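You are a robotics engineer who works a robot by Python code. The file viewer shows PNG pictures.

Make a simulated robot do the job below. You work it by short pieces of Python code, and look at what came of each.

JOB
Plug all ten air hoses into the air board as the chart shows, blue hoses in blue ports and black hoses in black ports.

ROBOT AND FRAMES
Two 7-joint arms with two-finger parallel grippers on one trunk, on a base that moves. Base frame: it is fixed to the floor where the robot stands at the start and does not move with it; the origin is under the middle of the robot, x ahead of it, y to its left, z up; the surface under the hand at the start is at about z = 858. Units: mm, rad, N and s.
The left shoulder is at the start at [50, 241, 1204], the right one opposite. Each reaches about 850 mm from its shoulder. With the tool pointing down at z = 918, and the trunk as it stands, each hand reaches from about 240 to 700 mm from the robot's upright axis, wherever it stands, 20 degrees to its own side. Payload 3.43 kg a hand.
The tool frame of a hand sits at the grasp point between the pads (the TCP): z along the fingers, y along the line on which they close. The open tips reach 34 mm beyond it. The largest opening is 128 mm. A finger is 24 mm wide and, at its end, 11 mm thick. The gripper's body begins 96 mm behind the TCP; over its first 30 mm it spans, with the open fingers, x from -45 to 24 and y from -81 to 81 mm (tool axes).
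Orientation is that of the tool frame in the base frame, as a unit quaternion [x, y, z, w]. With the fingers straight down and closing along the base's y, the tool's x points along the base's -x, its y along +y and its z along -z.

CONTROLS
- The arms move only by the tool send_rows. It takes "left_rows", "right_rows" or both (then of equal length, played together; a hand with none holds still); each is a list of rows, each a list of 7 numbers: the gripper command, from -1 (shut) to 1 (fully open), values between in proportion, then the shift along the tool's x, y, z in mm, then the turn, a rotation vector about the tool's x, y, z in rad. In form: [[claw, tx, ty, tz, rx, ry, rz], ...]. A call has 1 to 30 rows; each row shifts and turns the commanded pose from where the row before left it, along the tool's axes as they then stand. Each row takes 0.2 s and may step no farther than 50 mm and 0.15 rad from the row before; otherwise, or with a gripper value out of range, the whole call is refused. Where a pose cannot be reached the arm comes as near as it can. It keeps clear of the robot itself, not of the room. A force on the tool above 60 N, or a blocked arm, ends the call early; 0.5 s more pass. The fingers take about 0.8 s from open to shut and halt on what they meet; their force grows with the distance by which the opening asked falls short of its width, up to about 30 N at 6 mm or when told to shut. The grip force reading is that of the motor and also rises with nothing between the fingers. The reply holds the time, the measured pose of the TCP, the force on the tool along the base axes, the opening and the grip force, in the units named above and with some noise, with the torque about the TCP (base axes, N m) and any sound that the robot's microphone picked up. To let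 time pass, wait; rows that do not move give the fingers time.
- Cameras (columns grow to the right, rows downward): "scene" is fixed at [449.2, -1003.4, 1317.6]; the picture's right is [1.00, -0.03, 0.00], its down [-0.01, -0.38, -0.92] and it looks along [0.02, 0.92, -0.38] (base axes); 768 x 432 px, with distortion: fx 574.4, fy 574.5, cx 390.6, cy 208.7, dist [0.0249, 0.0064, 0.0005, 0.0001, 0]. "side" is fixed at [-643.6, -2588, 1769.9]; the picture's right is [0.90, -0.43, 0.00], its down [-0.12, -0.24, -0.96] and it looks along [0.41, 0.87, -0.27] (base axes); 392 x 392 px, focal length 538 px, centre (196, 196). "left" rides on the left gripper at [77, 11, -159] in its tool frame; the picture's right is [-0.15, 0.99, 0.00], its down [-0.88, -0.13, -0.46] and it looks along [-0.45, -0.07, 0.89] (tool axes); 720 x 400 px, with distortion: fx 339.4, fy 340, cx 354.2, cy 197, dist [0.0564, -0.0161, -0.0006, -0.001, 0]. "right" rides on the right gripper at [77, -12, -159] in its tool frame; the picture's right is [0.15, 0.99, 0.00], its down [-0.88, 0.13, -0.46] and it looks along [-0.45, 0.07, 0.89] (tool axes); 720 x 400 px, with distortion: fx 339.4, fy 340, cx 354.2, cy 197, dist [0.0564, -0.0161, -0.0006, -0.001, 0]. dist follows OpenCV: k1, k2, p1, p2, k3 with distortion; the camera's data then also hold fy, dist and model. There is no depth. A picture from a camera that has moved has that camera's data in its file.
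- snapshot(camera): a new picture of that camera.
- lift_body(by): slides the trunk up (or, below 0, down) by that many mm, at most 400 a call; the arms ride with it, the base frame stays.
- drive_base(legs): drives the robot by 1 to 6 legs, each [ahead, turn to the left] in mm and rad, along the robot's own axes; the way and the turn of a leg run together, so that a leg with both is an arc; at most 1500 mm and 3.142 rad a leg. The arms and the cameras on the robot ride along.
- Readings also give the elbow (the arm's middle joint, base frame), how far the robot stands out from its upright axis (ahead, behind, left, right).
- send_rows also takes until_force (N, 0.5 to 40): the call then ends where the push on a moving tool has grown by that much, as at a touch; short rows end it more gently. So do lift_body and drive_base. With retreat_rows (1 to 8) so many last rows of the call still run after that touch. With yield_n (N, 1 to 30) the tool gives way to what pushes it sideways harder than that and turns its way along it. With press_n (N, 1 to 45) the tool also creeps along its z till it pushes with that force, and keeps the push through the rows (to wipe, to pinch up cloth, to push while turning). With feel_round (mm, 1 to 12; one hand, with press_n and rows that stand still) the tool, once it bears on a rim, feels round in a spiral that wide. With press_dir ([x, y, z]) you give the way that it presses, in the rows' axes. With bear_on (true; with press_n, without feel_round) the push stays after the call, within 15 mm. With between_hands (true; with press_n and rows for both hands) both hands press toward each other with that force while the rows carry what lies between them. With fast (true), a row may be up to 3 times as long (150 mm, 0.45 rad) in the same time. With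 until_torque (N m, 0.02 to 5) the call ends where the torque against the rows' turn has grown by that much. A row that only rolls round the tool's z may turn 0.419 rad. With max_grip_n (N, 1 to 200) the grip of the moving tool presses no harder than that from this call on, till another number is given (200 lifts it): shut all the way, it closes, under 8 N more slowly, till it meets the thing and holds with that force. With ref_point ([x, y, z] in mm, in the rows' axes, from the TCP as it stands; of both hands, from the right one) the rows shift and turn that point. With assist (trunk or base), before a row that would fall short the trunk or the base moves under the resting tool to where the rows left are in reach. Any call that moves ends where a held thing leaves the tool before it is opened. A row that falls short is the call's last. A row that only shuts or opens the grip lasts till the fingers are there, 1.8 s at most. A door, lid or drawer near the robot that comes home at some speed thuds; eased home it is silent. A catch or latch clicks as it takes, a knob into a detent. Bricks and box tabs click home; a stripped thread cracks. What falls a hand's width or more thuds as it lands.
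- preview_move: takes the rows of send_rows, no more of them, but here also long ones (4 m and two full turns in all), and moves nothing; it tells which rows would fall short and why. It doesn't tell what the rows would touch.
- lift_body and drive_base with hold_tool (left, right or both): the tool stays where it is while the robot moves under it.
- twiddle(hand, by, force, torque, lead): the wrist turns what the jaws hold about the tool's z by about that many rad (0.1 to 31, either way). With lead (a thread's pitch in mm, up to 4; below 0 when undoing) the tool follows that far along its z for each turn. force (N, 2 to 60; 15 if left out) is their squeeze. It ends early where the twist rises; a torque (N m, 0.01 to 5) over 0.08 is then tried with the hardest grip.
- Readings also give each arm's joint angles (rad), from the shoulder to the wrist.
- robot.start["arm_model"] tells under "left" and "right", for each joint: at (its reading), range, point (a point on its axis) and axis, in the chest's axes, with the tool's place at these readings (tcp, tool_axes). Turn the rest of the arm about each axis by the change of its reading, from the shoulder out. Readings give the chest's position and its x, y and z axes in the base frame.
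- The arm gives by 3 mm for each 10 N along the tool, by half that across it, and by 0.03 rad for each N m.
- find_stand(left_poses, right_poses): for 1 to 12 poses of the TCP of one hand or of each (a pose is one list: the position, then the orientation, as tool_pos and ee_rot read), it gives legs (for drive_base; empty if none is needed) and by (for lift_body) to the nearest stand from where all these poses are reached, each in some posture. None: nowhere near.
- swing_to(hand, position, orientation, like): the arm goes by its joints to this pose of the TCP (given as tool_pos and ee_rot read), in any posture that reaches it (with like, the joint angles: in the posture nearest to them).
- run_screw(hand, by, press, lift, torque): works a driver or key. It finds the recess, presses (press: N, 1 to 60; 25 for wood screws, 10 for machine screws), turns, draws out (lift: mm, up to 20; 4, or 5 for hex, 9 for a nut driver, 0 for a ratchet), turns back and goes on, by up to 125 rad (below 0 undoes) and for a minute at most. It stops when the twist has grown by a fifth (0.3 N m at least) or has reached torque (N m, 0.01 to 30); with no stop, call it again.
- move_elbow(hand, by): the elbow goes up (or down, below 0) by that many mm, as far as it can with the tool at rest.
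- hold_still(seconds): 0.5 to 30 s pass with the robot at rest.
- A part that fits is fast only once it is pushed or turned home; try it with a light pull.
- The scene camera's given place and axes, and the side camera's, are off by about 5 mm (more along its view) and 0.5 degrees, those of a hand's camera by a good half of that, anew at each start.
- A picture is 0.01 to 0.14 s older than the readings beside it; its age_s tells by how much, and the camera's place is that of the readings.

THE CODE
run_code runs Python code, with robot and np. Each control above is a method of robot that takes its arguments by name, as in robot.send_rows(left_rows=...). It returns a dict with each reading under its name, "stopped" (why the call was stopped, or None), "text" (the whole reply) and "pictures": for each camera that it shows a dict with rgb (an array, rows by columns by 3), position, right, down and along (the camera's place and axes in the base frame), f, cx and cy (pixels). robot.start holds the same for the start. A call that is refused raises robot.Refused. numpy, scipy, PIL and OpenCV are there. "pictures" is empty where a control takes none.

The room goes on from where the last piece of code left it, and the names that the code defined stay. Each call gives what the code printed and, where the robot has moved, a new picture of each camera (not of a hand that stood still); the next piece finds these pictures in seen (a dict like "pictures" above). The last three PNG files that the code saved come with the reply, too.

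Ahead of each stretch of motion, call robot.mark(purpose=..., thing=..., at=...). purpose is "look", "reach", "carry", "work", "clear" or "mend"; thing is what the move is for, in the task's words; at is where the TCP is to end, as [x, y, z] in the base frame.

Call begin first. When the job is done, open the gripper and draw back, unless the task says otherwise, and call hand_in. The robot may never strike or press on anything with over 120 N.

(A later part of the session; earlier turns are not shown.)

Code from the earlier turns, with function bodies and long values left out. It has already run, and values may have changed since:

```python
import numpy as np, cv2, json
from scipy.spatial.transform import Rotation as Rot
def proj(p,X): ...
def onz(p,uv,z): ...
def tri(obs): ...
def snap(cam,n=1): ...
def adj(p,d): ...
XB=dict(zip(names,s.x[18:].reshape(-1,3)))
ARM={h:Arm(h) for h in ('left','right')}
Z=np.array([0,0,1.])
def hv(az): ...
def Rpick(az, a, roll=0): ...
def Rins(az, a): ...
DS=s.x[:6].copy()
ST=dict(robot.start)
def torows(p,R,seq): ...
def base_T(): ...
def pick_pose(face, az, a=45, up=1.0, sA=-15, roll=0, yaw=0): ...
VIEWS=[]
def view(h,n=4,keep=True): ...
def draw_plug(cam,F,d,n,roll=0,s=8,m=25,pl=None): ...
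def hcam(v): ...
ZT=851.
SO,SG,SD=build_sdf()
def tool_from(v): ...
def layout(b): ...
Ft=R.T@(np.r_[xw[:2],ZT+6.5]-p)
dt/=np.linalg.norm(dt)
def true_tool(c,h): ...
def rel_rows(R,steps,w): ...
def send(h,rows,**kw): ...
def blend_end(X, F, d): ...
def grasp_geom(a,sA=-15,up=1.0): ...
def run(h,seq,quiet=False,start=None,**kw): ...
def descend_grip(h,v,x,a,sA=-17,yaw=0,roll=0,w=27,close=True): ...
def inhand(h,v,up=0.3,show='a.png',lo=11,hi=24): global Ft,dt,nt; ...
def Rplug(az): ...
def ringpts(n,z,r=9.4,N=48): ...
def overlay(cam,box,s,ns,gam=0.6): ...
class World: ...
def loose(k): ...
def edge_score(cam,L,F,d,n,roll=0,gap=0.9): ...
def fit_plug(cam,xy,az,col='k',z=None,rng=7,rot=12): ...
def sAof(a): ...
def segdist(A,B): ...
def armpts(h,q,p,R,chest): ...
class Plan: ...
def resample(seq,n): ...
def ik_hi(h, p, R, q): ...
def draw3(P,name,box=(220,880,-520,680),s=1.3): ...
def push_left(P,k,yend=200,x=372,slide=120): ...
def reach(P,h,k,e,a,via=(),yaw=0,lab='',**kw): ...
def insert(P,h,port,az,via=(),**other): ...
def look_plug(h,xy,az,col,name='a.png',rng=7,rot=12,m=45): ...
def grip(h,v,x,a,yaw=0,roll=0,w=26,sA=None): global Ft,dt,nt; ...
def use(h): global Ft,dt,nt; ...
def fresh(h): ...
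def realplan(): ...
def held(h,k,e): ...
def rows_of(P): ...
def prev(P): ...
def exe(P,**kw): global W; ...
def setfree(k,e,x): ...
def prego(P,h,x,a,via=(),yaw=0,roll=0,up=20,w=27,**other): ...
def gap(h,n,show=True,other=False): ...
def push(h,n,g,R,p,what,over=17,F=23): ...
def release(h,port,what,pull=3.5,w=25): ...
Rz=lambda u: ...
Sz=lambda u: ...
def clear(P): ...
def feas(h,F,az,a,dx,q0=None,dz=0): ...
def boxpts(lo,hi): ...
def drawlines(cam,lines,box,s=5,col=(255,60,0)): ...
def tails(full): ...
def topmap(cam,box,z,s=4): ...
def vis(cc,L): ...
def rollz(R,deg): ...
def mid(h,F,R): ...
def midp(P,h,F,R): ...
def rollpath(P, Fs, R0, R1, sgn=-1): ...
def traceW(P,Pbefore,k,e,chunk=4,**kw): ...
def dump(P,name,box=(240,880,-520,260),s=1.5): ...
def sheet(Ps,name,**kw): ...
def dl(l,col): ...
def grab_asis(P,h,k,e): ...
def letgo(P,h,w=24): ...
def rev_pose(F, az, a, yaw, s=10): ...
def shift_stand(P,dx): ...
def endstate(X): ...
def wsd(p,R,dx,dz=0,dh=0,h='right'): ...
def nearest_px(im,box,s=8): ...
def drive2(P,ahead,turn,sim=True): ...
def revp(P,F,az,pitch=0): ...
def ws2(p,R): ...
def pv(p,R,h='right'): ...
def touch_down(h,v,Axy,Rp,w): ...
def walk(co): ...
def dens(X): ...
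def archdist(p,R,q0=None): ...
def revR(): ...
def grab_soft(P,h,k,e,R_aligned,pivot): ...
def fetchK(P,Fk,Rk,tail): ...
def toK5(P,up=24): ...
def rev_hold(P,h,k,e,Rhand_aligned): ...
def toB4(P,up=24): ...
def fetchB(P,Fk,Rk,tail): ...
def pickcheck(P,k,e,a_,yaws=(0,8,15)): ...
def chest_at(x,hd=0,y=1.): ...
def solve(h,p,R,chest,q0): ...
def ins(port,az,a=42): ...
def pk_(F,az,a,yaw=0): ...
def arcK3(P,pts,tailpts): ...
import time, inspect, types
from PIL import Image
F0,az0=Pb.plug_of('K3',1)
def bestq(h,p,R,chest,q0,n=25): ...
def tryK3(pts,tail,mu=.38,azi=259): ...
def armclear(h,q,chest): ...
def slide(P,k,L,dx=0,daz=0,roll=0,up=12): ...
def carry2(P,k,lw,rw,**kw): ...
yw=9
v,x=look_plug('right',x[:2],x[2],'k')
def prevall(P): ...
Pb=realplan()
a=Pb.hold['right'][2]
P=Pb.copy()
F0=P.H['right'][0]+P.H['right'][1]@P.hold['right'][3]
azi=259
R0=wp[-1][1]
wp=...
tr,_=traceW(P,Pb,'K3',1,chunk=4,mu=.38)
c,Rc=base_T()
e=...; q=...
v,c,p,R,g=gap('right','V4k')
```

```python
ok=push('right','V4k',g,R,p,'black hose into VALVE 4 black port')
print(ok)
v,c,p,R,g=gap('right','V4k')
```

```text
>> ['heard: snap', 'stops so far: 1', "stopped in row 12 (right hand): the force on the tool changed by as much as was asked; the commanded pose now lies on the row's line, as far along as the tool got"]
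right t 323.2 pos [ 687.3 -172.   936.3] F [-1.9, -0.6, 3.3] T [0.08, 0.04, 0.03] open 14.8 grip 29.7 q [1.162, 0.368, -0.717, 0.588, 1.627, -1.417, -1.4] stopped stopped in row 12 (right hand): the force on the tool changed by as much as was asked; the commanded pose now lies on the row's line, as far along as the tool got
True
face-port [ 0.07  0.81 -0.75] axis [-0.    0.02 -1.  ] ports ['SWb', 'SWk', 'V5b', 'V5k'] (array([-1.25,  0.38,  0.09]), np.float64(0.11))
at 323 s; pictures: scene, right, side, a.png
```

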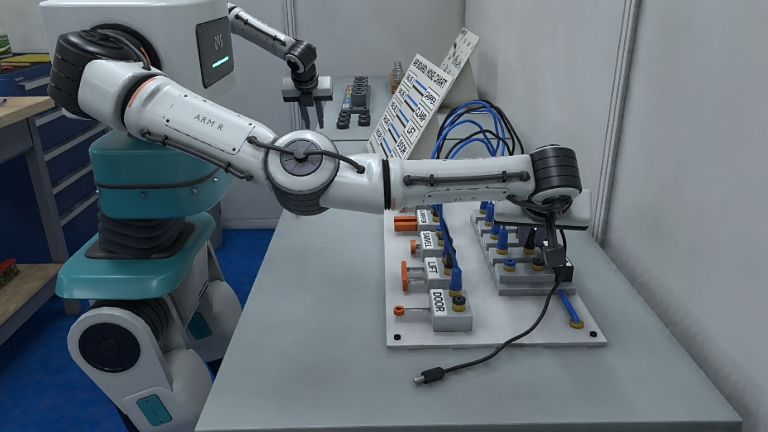

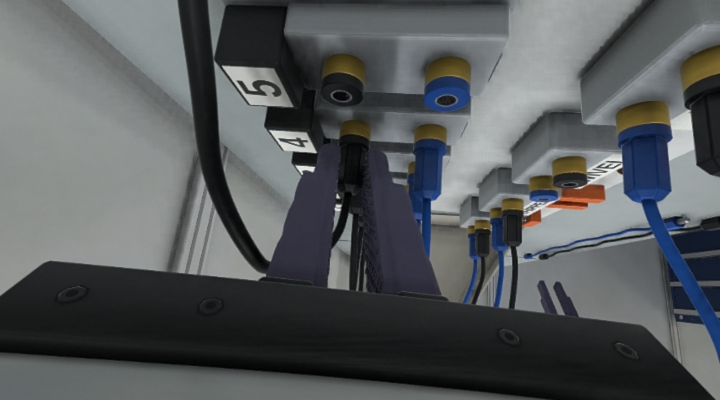

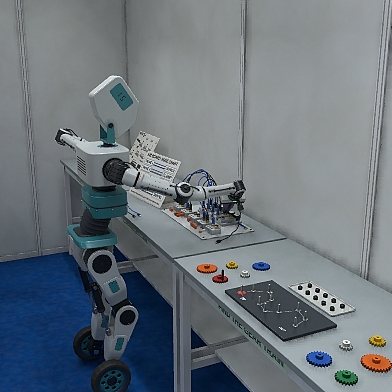

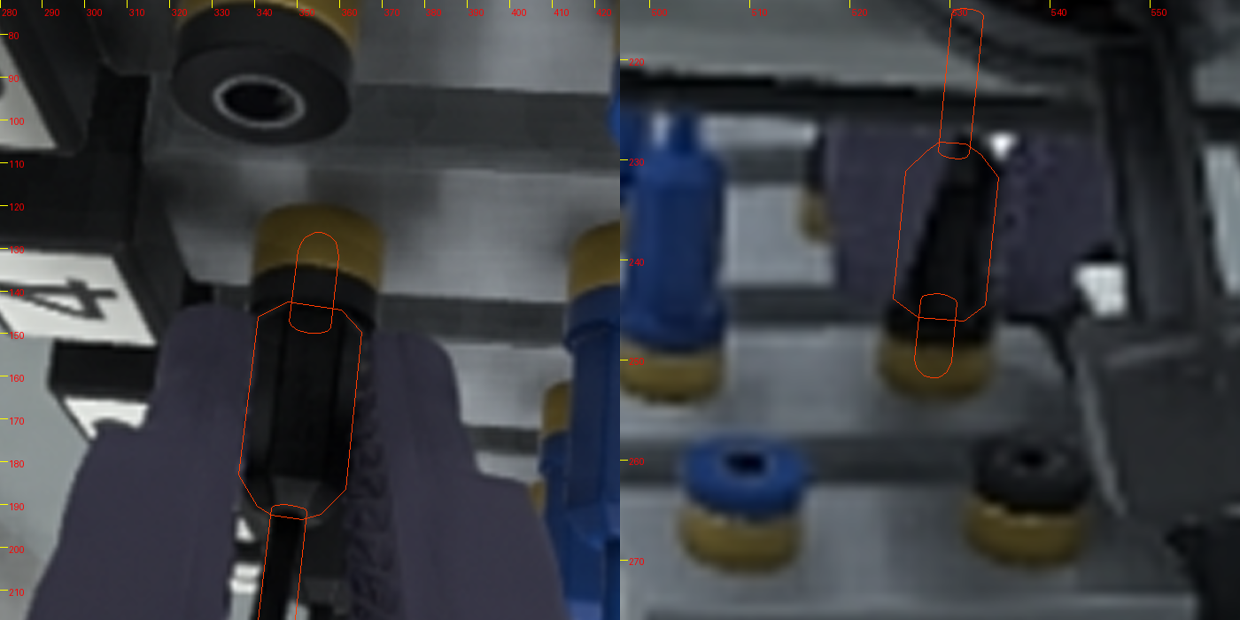

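```python
release('right','V4k','black hose in VALVE 4 black port',pull=4,w=24)
s1=adj(snap('scene',5),DS)
A_=onz(s1,(424,378),857.5); B_=onz(s1,(443,373),857.5); print(A_,B_)
az0=np.degrees(np.arctan2(*(A_-B_)[1::-1]))%360; print(az0)
x,e=fit_plug(s1,A_[:2],az0,'k',rng=8,rot=20); print(x,e)
draw_plug(s1,np.r_[x[:2],ZT+6.5],hv(x[2]),Z,m=30).save('a.png')
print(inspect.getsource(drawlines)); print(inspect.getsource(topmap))
```

```text
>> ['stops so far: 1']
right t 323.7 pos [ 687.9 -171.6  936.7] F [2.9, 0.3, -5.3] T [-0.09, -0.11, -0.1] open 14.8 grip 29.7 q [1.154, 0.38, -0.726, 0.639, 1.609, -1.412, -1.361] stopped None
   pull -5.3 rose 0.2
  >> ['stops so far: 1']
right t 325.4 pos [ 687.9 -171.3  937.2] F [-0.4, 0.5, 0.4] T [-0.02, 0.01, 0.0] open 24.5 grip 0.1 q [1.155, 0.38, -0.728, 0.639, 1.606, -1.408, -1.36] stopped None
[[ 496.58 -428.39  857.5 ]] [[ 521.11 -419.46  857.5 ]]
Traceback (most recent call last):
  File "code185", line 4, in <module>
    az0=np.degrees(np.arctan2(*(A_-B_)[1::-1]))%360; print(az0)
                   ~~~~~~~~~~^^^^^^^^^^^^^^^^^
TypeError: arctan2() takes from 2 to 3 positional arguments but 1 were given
at 325 s; pictures: scene, right, side
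```

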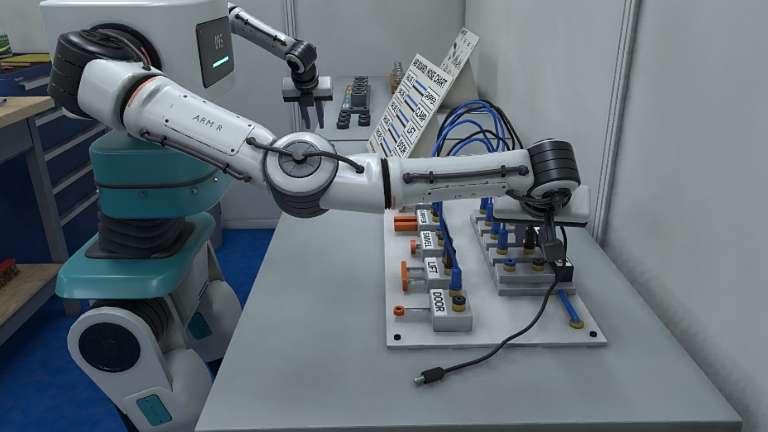

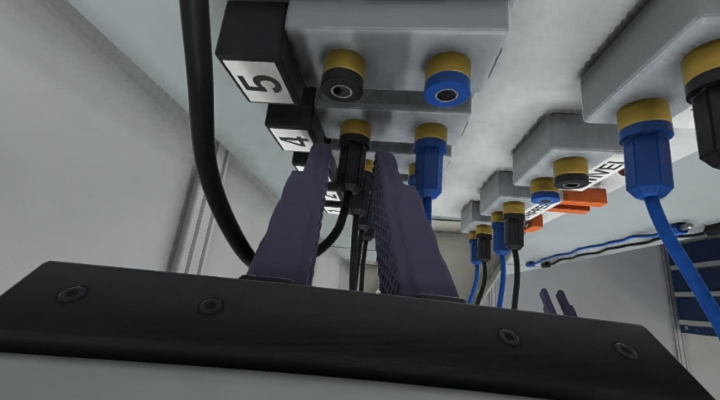

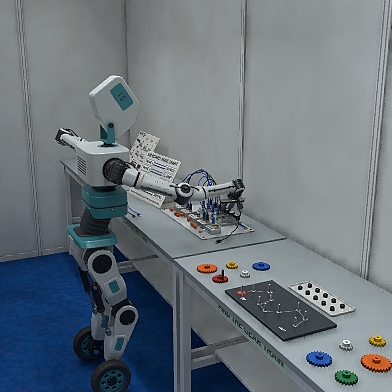

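```python
x,e=fit_plug(s1,(497,-428),200,'k',rng=8,rot=20); print(x,e)
draw_plug(s1,np.r_[x[:2],ZT+6.5],hv(x[2]),Z,m=30).save('a.png')
P=realplan(); P.kw=dict(mu=.38); P.W.step({h:[P.H[h]]*2 for h in ARM},settle=.6,mu=.38)
drawlines(s1,[P.W.X[k] for k in ('K3','B4','K5','B5')],(380,80,640,400),s=4).save('b.png')
vr=view('right'); drawlines(hcam(vr),[P.W.X['K3'][:9]],(100,0,500,400),s=2).save('c.png')
print(P.W.X['K3'].round().tolist())
```

```text
[ 495.83 -427.65  203.8 ] 0.9131533484992275
   K3: moved 15 hand 39 tens 2 free- (array([ 497., -448.,  859.]), -148, 4)
[[693.0, -146.0, 902.0], [693.0, -146.0, 930.0], [695.0, -151.0, 950.0], [699.0, -164.0, 965.0], [703.0, -182.0, 974.0], [707.0, -202.0, 975.0], [709.0, -222.0, 971.0], [708.0, -241.0, 962.0], [705.0, -258.0, 951.0], [700.0, -274.0, 938.0], [694.0, -288.0, 925.0], [686.0, -302.0, 912.0], [676.0, -315.0, 899.0], [665.0, -328.0, 888.0], [652.0, -340.0, 877.0], [638.0, -352.0, 869.0], [622.0, -365.0, 862.0], [606.0, -377.0, 857.0], [589.0, -389.0, 855.0], [572.0, -400.0, 854.0], [555.0, -411.0, 854.0], [538.0, -423.0, 856.0], [520.0, -434.0, 857.0], [497.0, -448.0, 859.0]]
at 325 s; pictures: a.png, b.png, c.png
```

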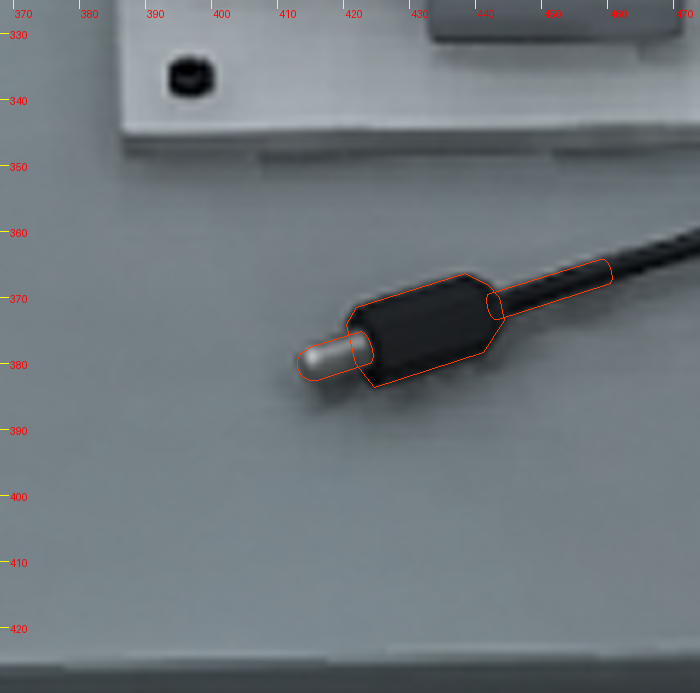

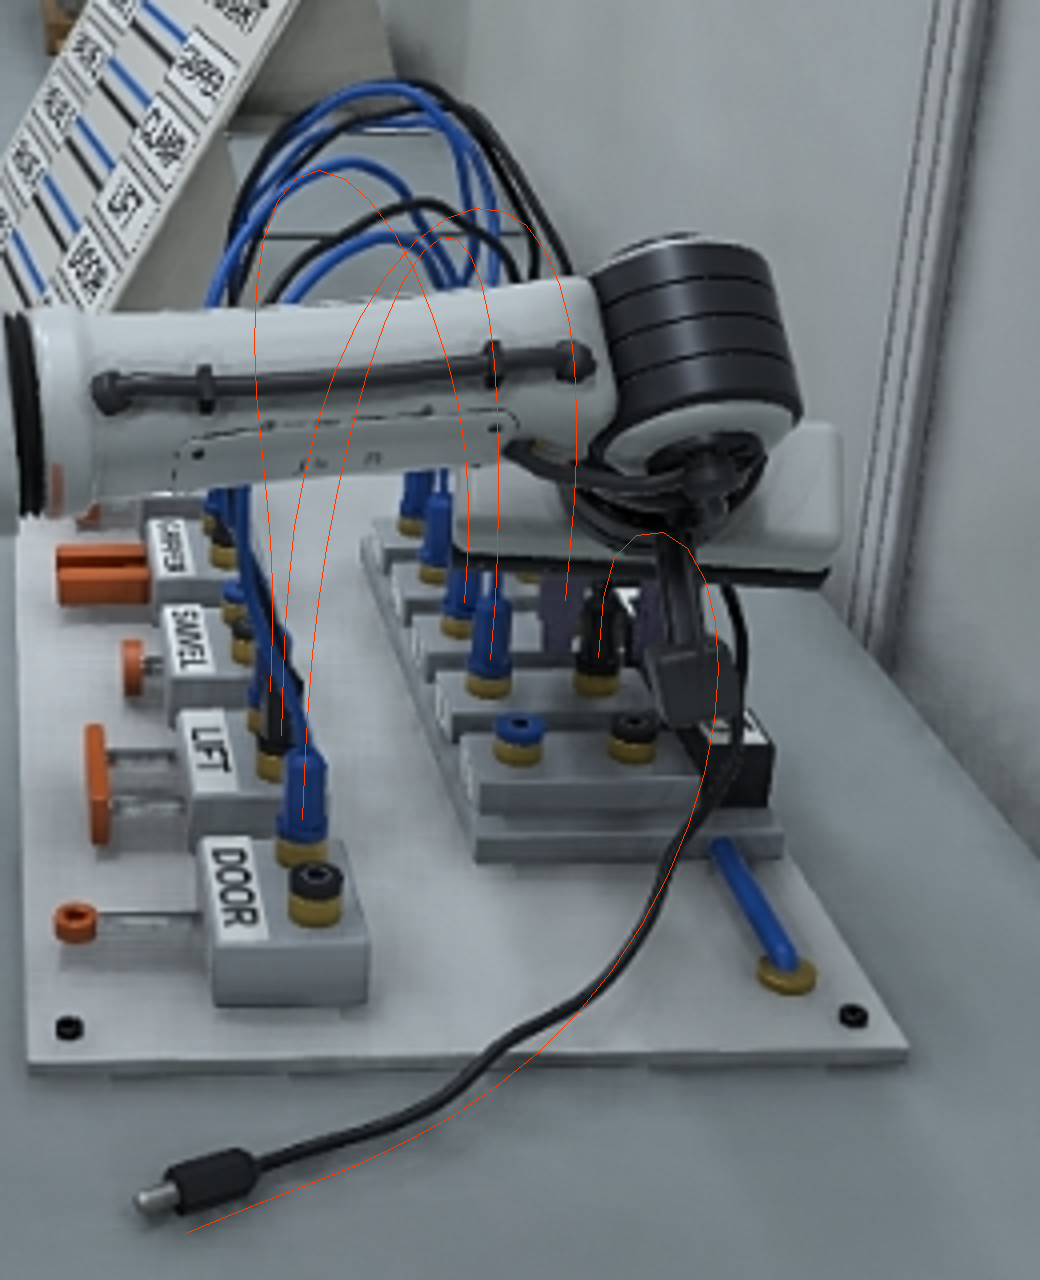

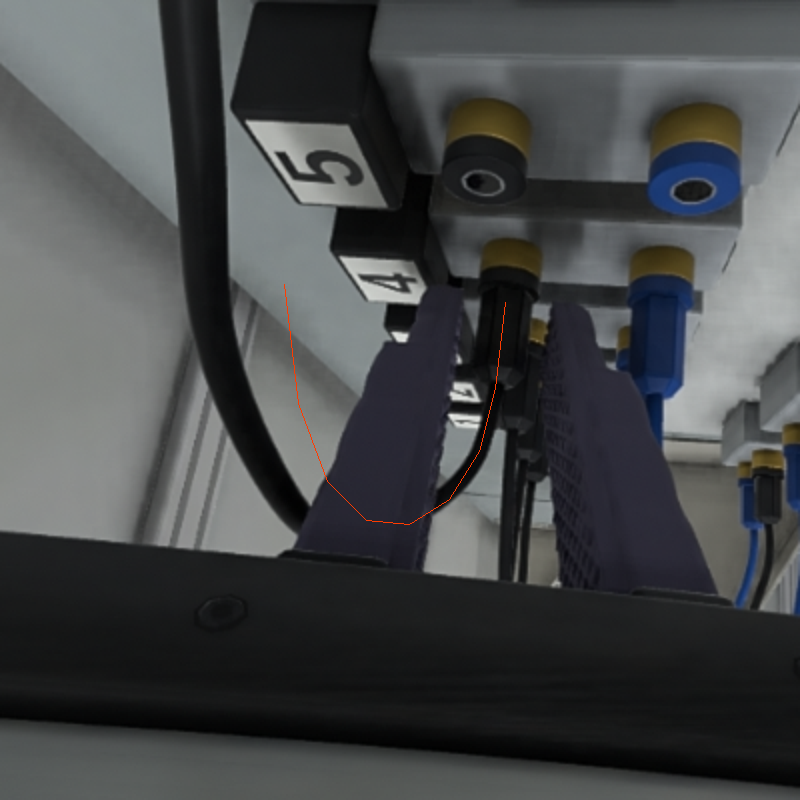

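```python
W=P.W; setfree('K3',1,x)
for a_,yw in ((35,8),(35,13),(37,13)):
    P=realplan(); P.kw=dict(mu=.38)
    pp,Rp=pick_pose(x[:2],x[2],a_,up=0,sA=sAof(a_),yaw=yw)
    print(a_,yw,'ws',ws2(pp,Rp).round(),solve('right',pp,Rp,base_T(),[1.5,.8,-1.9,1.0,1.3,-1.7,-.5]))
    P.go('to free',blend=45,right=[P.back('right',75,8),(np.array([625,-310,1040.]),Rpick(252,-8),27),(pp+Z*75+[8,10,0],Rp,27),(pp+Z*24,Rp,27)])
    P2=P.copy(); P2.go('down',right=[(pp-Z*4,Rp,27)],sim=False); prev(P2)
q=np.array(ST['right_joint angles']); c,Rc=base_T()
for i,(p,R,w) in enumerate(P.seqs[-1]['right']):
    q,e=ARM['right'].ik(Rc.T@(p-c),Rc.T@R,q,(0,0,0),pull=0.05,it=30,marg=0.02)
    if i%2==0: print(i,p.round(),q,(ARM['right'].fk(q,(0,0,0))[2]@Rc.T+c)[[3,5]].round().tolist(),round(e,3))
```

```text
35 8 ws 581.0 OK m0.15 tr99 ar33
[to free] 18 rows right: err 0.000 marg 0.11 q [ 1.53  0.55 -1.92  0.82  1.62 -1.86 -0.32] arms 372 {}
   K3: moved 9 hand 10 tens 1 free- (array([ 493., -431.,  859.]), -156, 4)
[down] 3 rows right: err 0.000 marg 0.16 q [ 1.46  0.53 -1.9   0.76  1.59 -1.82 -0.33] arms 372 {'r-fing-board': 29}
preview: every row is in reach
35 13 ws 572.0 OK m0.17 tr99 ar24
[to free] 18 rows right: err 0.000 marg 0.12 q [ 1.54  0.57 -1.93  0.9   1.59 -1.84 -0.34] arms 372 {}
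   K3: moved 9 hand 10 tens 1 free- (array([ 493., -431.,  859.]), -155, 4)
[down] 3 rows right: err 0.000 marg 0.17 q [ 1.49  0.54 -1.95  0.85  1.59 -1.79 -0.36] arms 372 {'r-fing-board': 29}
preview: every row is in reach
37 13 ws 578.0 OK m0.15 tr99 ar24
[to free] 18 rows right: err 0.000 marg 0.10 q [ 1.53  0.54 -1.94  0.84  1.58 -1.87 -0.37] arms 372 {}
   K3: moved 9 hand 10 tens 1 free- (array([ 493., -431.,  859.]), -155, 4)
[down] 3 rows right: err 0.000 marg 0.15 q [ 1.46  0.51 -1.91  0.79  1.55 -1.83 -0.38] arms 372 {'r-fing-board': 29, 'r-body-act': 29}
preview: every row is in reach
0 [ 686. -178.  942.] [ 1.16  0.39 -0.73  0.64  1.61 -1.42 -1.36] [[353.0, -351.0, 1100.0], [653.0, -348.0, 1102.0]] 0.0
2 [ 678. -216.  983.] [ 1.2   0.49 -0.73  0.71  1.64 -1.51 -1.31] [[346.0, -379.0, 1116.0], [645.0, -384.0, 1145.0]] 0.0
4 [ 658. -257. 1011.] [ 1.3   0.6  -0.88  0.9   1.58 -1.59 -1.11] [[337.0, -408.0, 1144.0], [630.0, -382.0, 1210.0]] 0.0
6 [ 638. -289. 1029.] [ 1.44  0.66 -1.09  1.    1.52 -1.68 -0.95] [[335.0, -420.0, 1178.0], [619.0, -358.0, 1254.0]] 0.0
8 [ 615. -320. 1031.] [ 1.57  0.67 -1.33  1.06  1.51 -1.76 -0.81] [[334.0, -423.0, 1207.0], [615.0, -335.0, 1267.0]] 0.0
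10 [ 590. -345. 1010.] [ 1.63  0.66 -1.55  1.06  1.54 -1.81 -0.64] [[336.0, -419.0, 1219.0], [620.0, -321.0, 1243.0]] 0.0
12 [ 564. -370.  988.] [ 1.66  0.61 -1.74  1.    1.57 -1.86 -0.5 ] [[344.0, -407.0, 1223.0], [629.0, -314.0, 1208.0]] 0.0
14 [ 539. -395.  965.] [ 1.64  0.55 -1.89  0.9   1.6  -1.93 -0.4 ] [[354.0, -390.0, 1214.0], [641.0, -316.0, 1162.0]] 0.0
16 [ 524. -411.  916.] [ 1.54  0.54 -1.93  0.85  1.58 -1.88 -0.37] [[355.0, -387.0, 1187.0], [638.0, -326.0, 1105.0]] 0.0
at 325 s; pictures: scene, side
```

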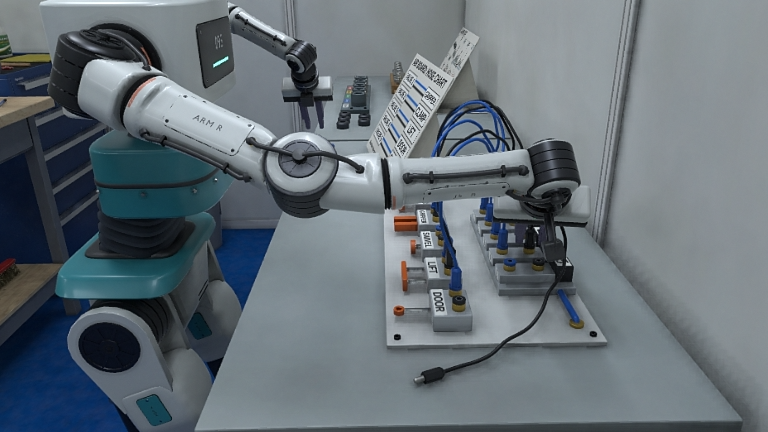

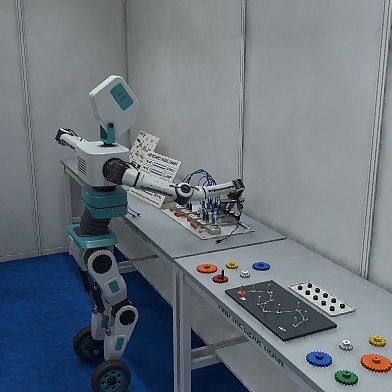

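```python
a=35; yw=10
P=realplan(); P.kw=dict(mu=.38)
pp,Rp=pick_pose(x[:2],x[2],a,up=0,sA=sAof(a),yaw=yw)
P.go('to free',blend=45,right=[P.back('right',78,8),(np.array([628,-312,1035.]),Rpick(252,-10),27),(pp+Z*78+[14,12,0],Rpick(x[2]+yw+6,a-9),27),(pp+Z*24,Rp,27)])
robot.mark(purpose='reach',thing='free end of the black hose from VALVE 4',at=pp.tolist())
r=exe(P)
v,x=look_plug('right',x[:2],x[2],'k',rng=12,rot=20)
```

```text
[to free] 17 rows right: err 0.000 marg 0.15 q [ 1.54  0.56 -1.93  0.85  1.61 -1.85 -0.33] arms 372 {}
   K3: moved 9 hand 10 tens 1 free- (array([ 493., -431.,  859.]), -156, 4)
preview: every row is in reach
  >> ['stops so far: 1']
right t 329.2 pos [ 523.6 -412.8  912.4] F [-1.0, 0.3, 0.9] T [0.01, -0.04, -0.02] open 26.8 grip 0.1 q [1.459, 0.578, -1.728, 0.846, 1.461, -1.923, -0.335] stopped None
   off target [0.77 1.16 3.51] [ 0.51  0.06 -0.08]
chest [29.0, -3.8, 1204.7]
plug [ 494.51 -426.08  206.16] score 0.85
at 329 s; pictures: scene, right, side, a.png
```

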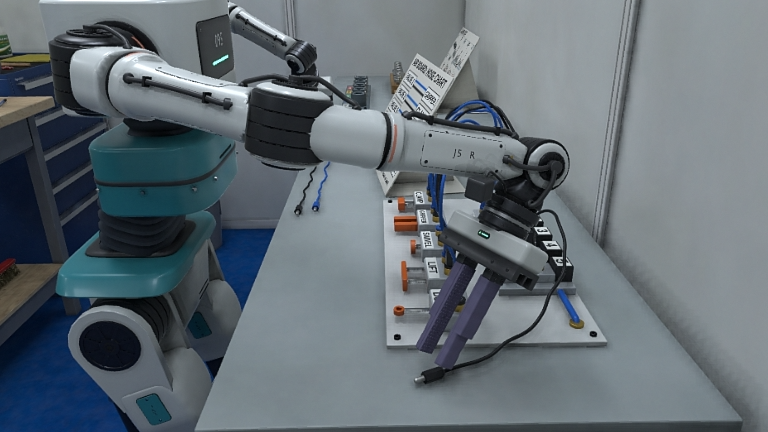

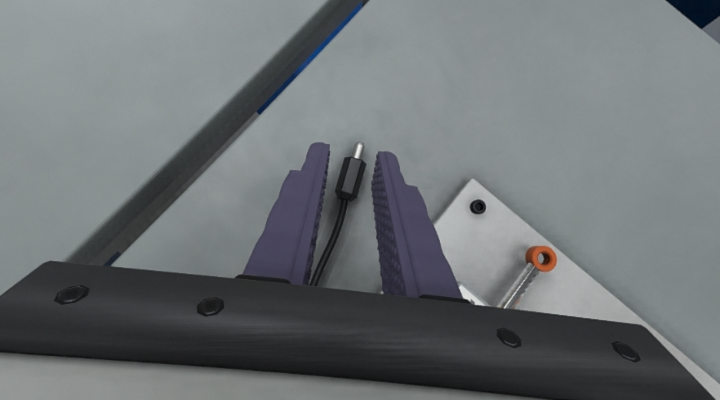

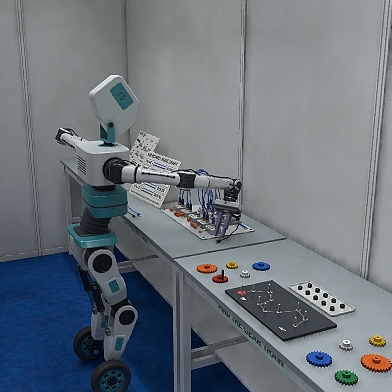

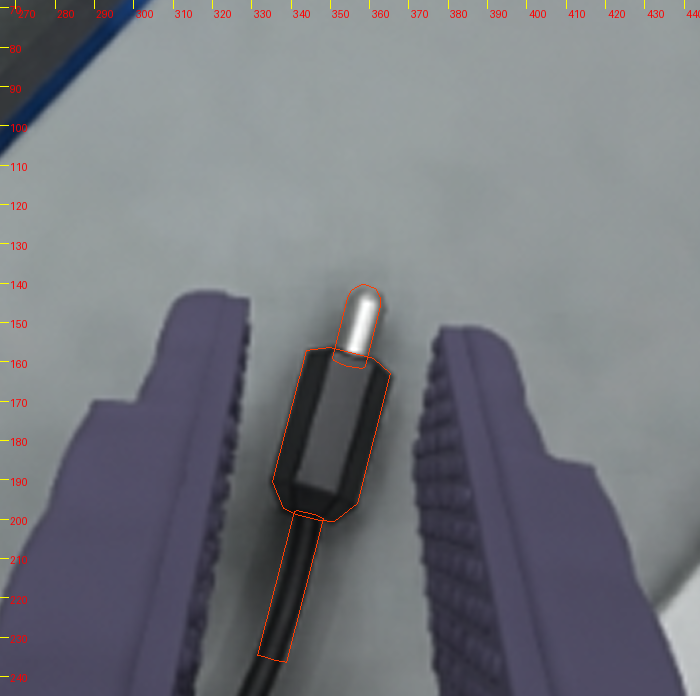

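```python
setfree('K3',1,x)
vg=grip('right',v,x,a,yaw=8,w=26); held('right','K3',1)
```

```text
>> ['stops so far: 1', "stopped in row 9 (right hand): the force on the tool changed by as much as was asked; the commanded pose now lies on the row's line, as far along as the tool got"]
right t 331.5 pos [ 522.2 -411.1  884.1] F [-0.3, 0.0, -0.1] T [-0.02, -0.02, 0.01] open 26.8 grip 0.1 q [1.407, 0.553, -1.726, 0.813, 1.436, -1.876, -0.339] stopped stopped in row 9 (right hand): the force on the tool changed by as much as was asked; the commanded pose now lies on the row's line, as far along as the tool got
corner [ 514.53 -416.4   850.75]
  >> ['stops so far: 1']
right t 332.2 pos [ 522.1 -411.3  884.1] F [0.8, 0.3, 0.6] T [0.02, -0.02, -0.01] open 14.6 grip 30.3 q [1.407, 0.553, -1.726, 0.815, 1.436, -1.876, -0.339] stopped None
sA -22.9 Ft [10.57  0.   41.16] dt [0.82 0.   0.57]
at 332 s; pictures: scene, right, side, b.png
```

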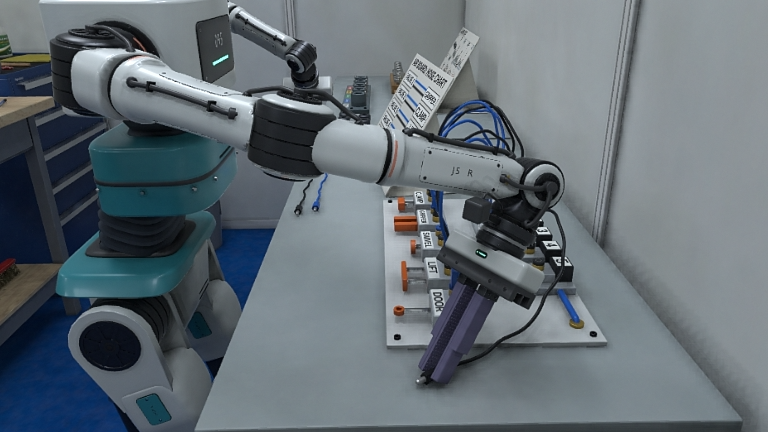

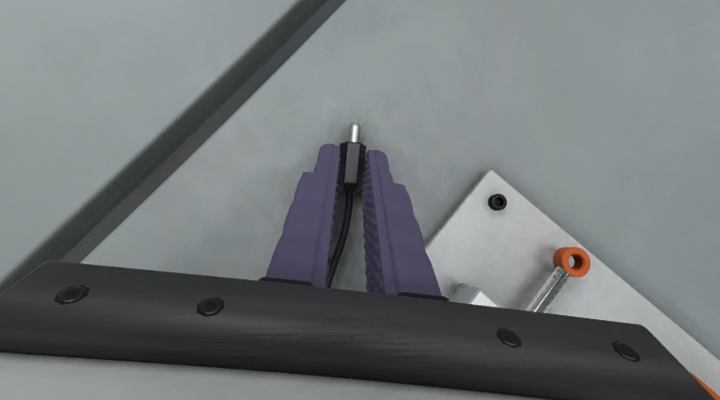

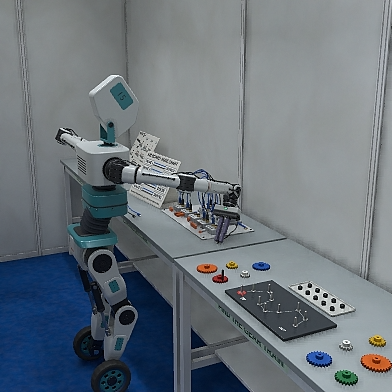

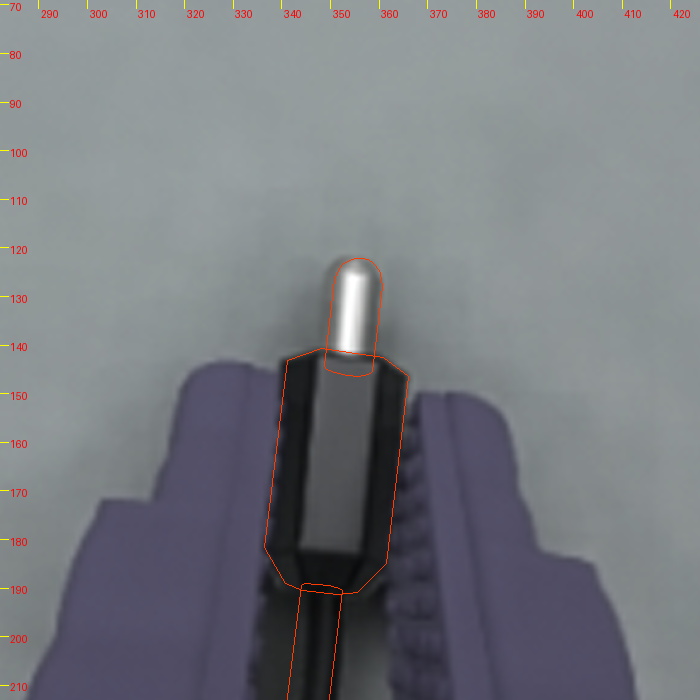

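```python
P=realplan(); P.kw=dict(mu=.38); F=P.H['right'][0]+P.H['right'][1]@P.hold['right'][3]
P.go('to DOk',blend=40,right=[P.tilt('right',F+[0,2,32],217,12),P.tilt('right',(522,-392,945),230,55),P.up('right',(548,-328,940),240),P.up('right',XB['DOk']+Z*24,240)])
robot.mark(purpose='carry',thing='black hose to DOOR black port',at=P.H['right'][0].tolist())
r=exe(P)
v,c,p,R,g=gap('right','DOk')
```

```text
[to DOk] 16 rows right: err 0.000 marg 0.16 q [ 1.58  1.36 -1.94  1.56  2.63 -0.78 -1.47] arms 372 {}
   K3: moved 243 hand 0 tens 0 twist -91
preview: every row is in reach
  >> ['stops so far: 1']
right t 335.9 pos [ 538.7 -338.4  957.9] F [0.5, -1.2, -0.1] T [0.03, 0.01, -0.02] open 14.5 grip 30.4 q [1.07, 1.368, -1.326, 1.573, 2.428, -0.834, -1.333] stopped None
   off target [-0.18  0.69 -0.59] [-0.39  0.07 -0.25]
chest [29.2, -3.7, 1204.7]
face-port [-0.14 -0.24 23.48] axis [-0.   -0.01 -1.  ] ports ['DOk'] (array([0.15, 0.49, 0.12]), np.float64(0.01))
at 336 s; pictures: scene, right, side, a.png
```

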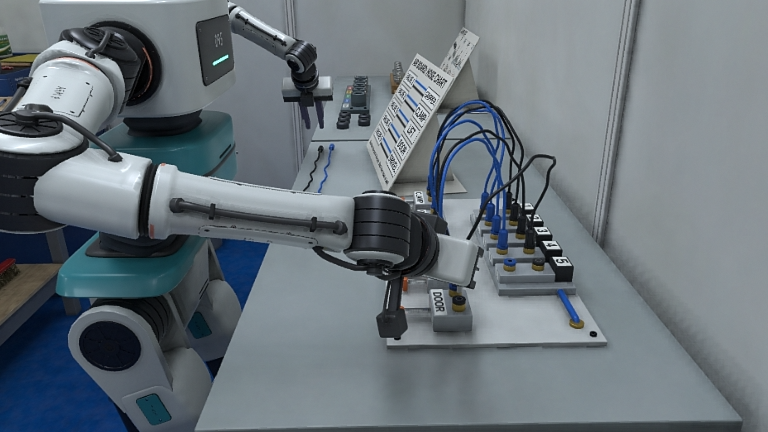

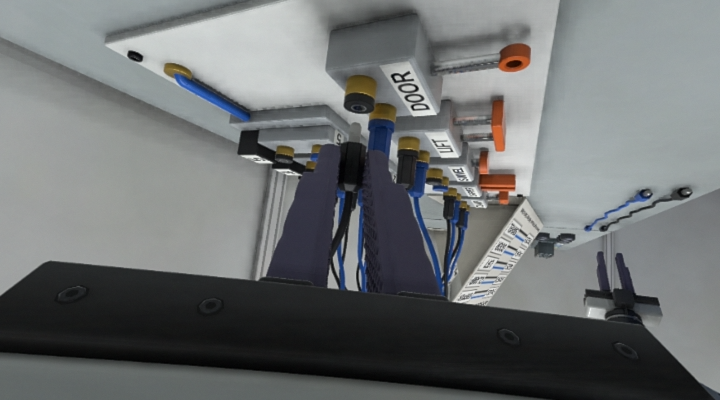

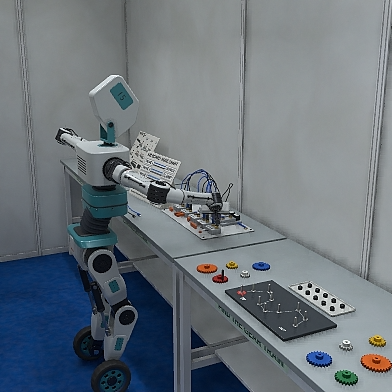

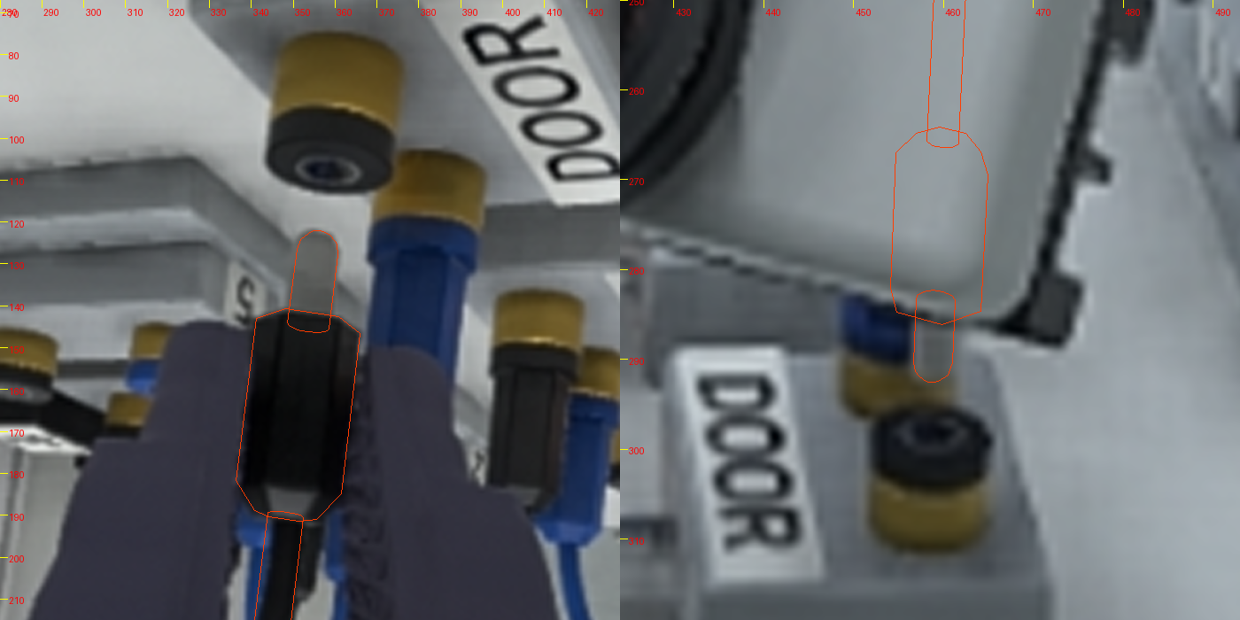

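```python
s1=adj(snap('scene',5),DS); s2=snap('side',8)
drawlines(s1,[W.X[k] for k in ('K3','B4','K5','B5')],(400,80,620,330),s=4).save('a.png')
s2a=adj(s2,SD) if np.shape(SD)==(6,) else s2
drawlines(s2a,[W.X[k] for k in ('K3',)],(170,160,260,240),s=10).save('b.png')
vl=view('left'); Image.fromarray(vl['rgb'].astype(np.uint8)).save('c.png')
print(np.shape(SD),W.X['K3'].round().tolist())
```

```text
(185, 335, 80, 4) [[693.0, -146.0, 902.0], [693.0, -146.0, 930.0], [692.0, -146.0, 950.0], [690.0, -145.0, 971.0], [687.0, -146.0, 991.0], [682.0, -147.0, 1011.0], [675.0, -150.0, 1030.0], [666.0, -156.0, 1047.0], [656.0, -164.0, 1063.0], [645.0, -175.0, 1077.0], [633.0, -188.0, 1087.0], [620.0, -202.0, 1094.0], [608.0, -218.0, 1096.0], [596.0, -235.0, 1095.0], [585.0, -252.0, 1090.0], [575.0, -267.0, 1080.0], [568.0, -281.0, 1067.0], [562.0, -293.0, 1052.0], [557.0, -302.0, 1034.0], [555.0, -309.0, 1015.0], [553.0, -313.0, 995.0], [553.0, -315.0, 974.0], [553.0, -315.0, 954.0], [553.0, -315.0, 926.0]]
at 336 s; pictures: a.png, b.png, c.png
```

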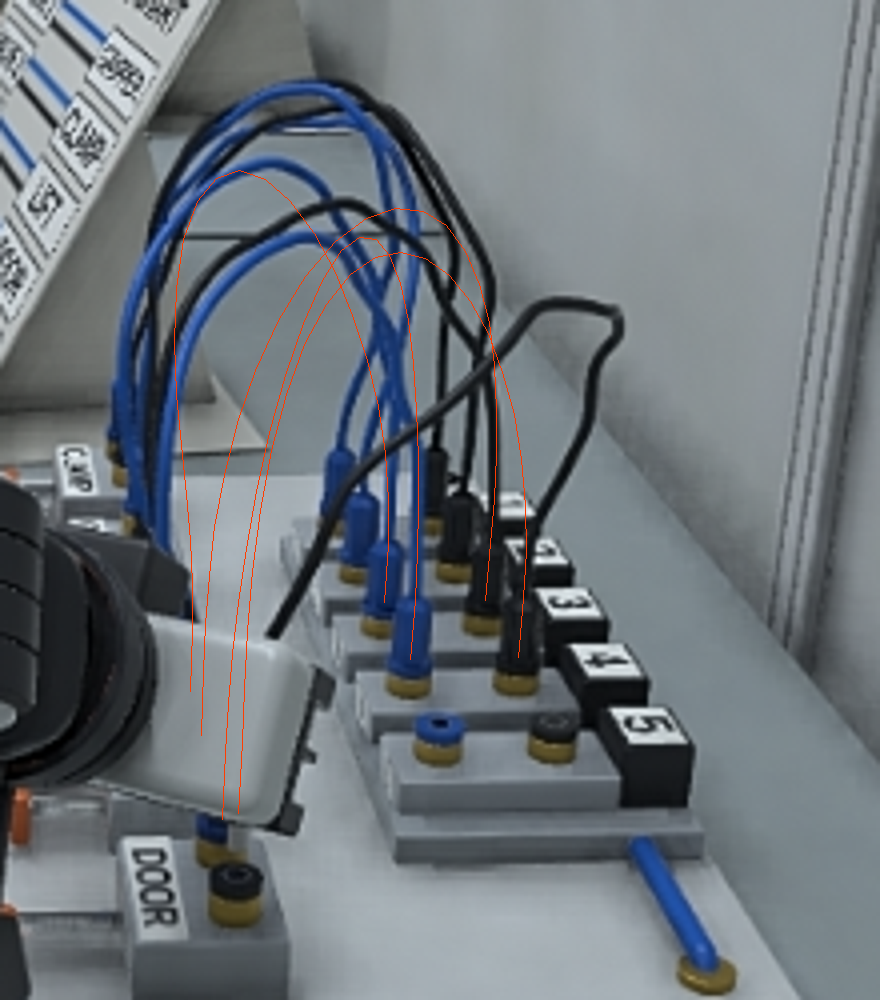

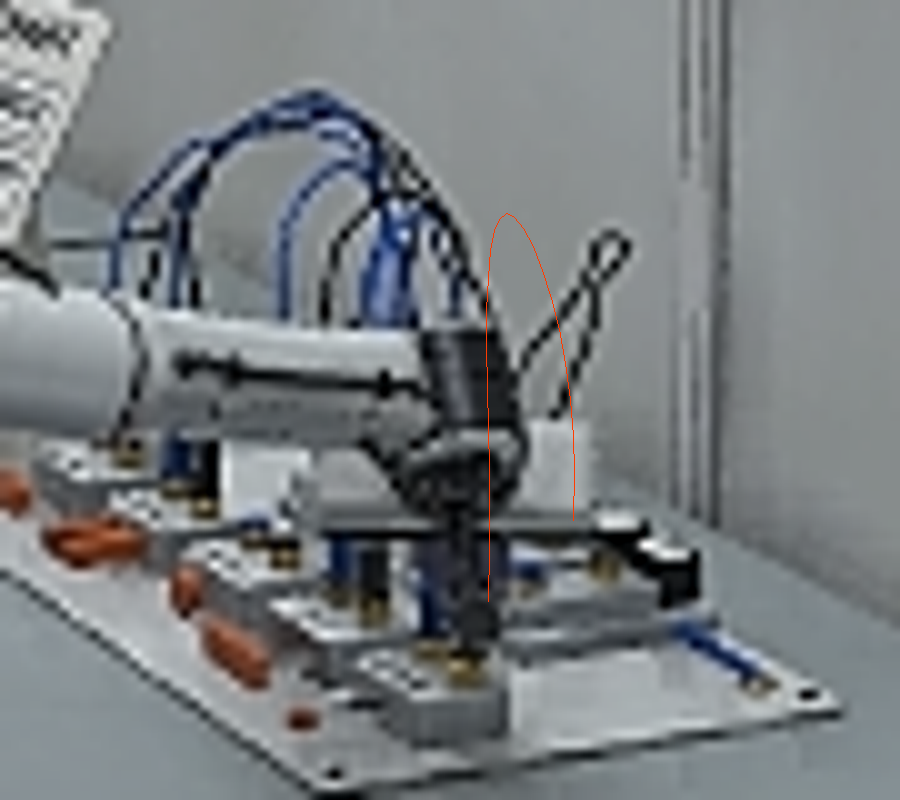

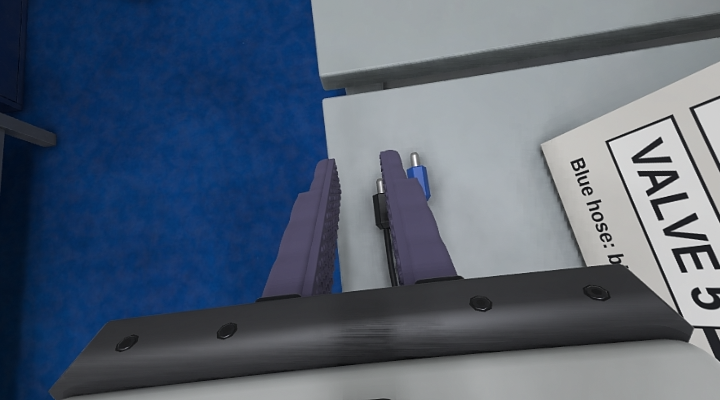

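```python
for n_,uv in (('DOk',(465,668)),('V5k',(603,568)),):
    print(n_,proj(s2,XB[n_]-Z*10),np.array(uv)/10+[170,160]-.5)
off=np.array([2.3,-0.3])
for us,ud in (((570,300),(603,234)),((620,320),(628,245)),((592,400),(594,310)),((548,515),(562,405)),((480,385),(575,290)),((345,490),(525,365))):
    print(tri([(s1,np.array(us)/4+[400,80]-.5),(s2,np.array(ud)/10+[170,160]-.5+off)]))
```

```text
DOk [[218.3  226.06]] [216.  226.3]
V5k [[232.03 216.3 ]] [229.8 216.3]
(array([ 674.94, -230.38, 1084.18]), [array([-0. , -0.5]), array([0. , 0.1])])
(array([ 697.78, -216.52, 1072.39]), [array([-0.1, -0.7]), array([0. , 0.2])])
(array([ 705.78, -167.37, 1024.47]), [array([-0.1, -0.6]), array([0.1, 0.2])])
(array([ 699.31, -145.73,  967.24]), [array([-0.2, -0.5]), array([0.1, 0.1])])
(array([ 633.26, -277.51, 1069.78]), [array([-0.1, -0.9]), array([0.1, 0.2])])
(array([ 581.45, -320.84, 1048.53]), [array([-0.1, -0.2]), array([0. , 0.1])])
at 336 s; pictures: none, as the robot has not moved
```

```python
ok=push('right','DOk',g,R,p,'black hose into DOOR black port')
print(ok)
v,c,p,R,g=gap('right','DOk')
if ok: release('right','DOk','black hose in DOOR black port',pull=4,w=23)
```

```text
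>> ['stops so far: 1', "stopped in row 9 (right hand): the force on the tool changed by as much as was asked; the commanded pose now lies on the row's line, as far along as the tool got"]
right t 338.3 pos [ 540.  -337.5  945.7] F [-0.2, 1.7, 3.5] T [0.1, 0.02, 0.06] open 14.5 grip 30.6 q [1.025, 1.347, -1.33, 1.541, 2.485, -0.81, -1.419] stopped stopped in row 9 (right hand): the force on the tool changed by as much as was asked; the commanded pose now lies on the row's line, as far along as the tool got
False
face-port [ 3.08  0.25 11.95] axis [ 0.01  0.01 -1.  ] ports ['LIb'] (array([-1.1 ,  0.71,  0.2 ]), np.float64(0.02))
at 338 s; pictures: scene, right, side, a.png
```

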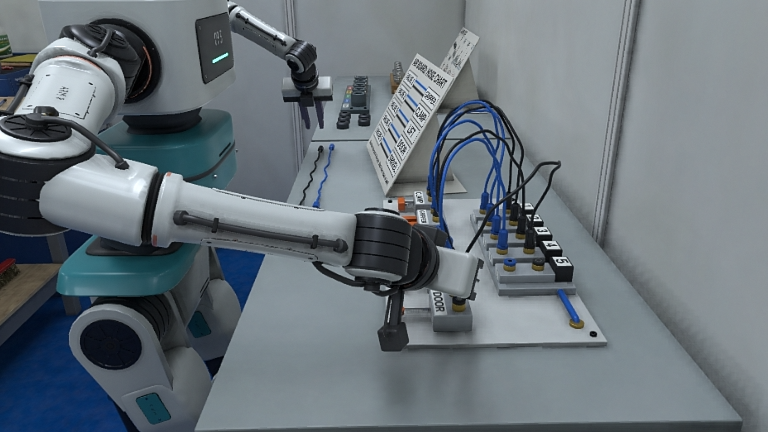

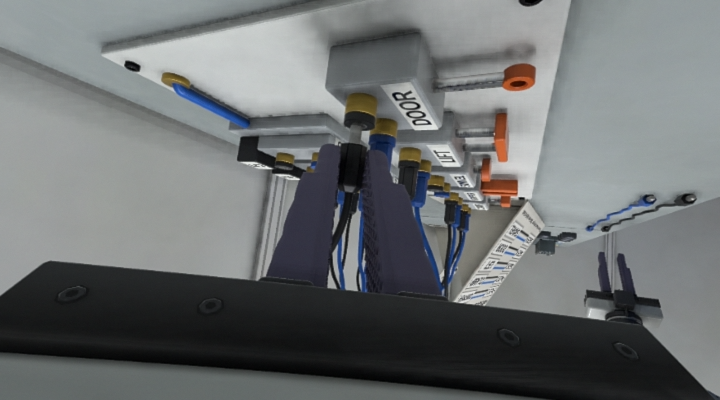

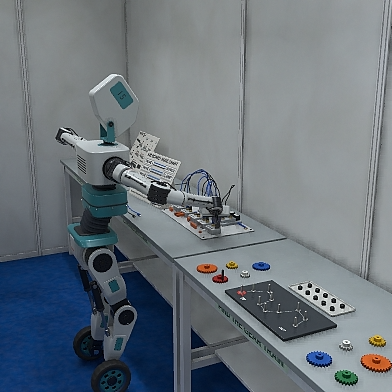

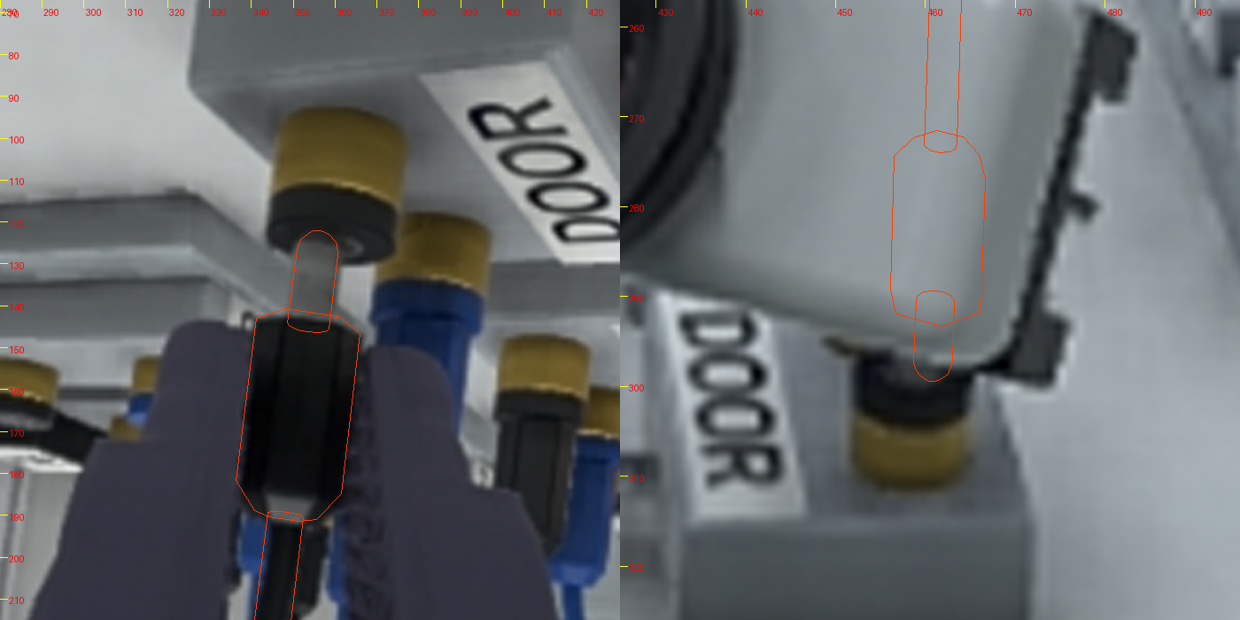

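```python
v=view('right',8); ck=hcam(v); pk,Rk_=tool_from(v); print('kin',pk+Rk_@Ft-XB['DOk'], Rk_@dt)
for vv in VIEWS[-6:]:
    if vv['h']=='right': p_,R_=tool_from(vv); print(vv['t'],p_+R_@Ft-XB['DOk'],np.degrees(Rot.from_matrix(R_@Rins(240,35).T).as_rotvec()))
L=[ringpts('DOk',0),ringpts('DOk',0,r=4.3),ringpts('DOk',-7),ringpts('DOk',-17,r=10),ringpts('DOb',-17,r=10)]
drawlines(ck,L,(330,80,410,160),s=11).save('a.png')
```

```text
kin [ 1.41  0.59 10.63] [ 0.01  0.01 -1.  ]
331.5 [ -57.13 -114.18  -45.3 ] [-66.32  61.63 -20.17]
332.2 [ -57.13 -114.31  -45.3 ] [-66.32  61.64 -20.19]
335.9 [ 0.02 -0.59 22.86] [-0.39  0.16 -0.17]
338.3 [ 1.41  0.59 10.63] [ 0.67 -0.66 -0.18]
338.3 [ 1.41  0.59 10.63] [ 0.67 -0.66 -0.18]
at 338 s; pictures: a.png
```

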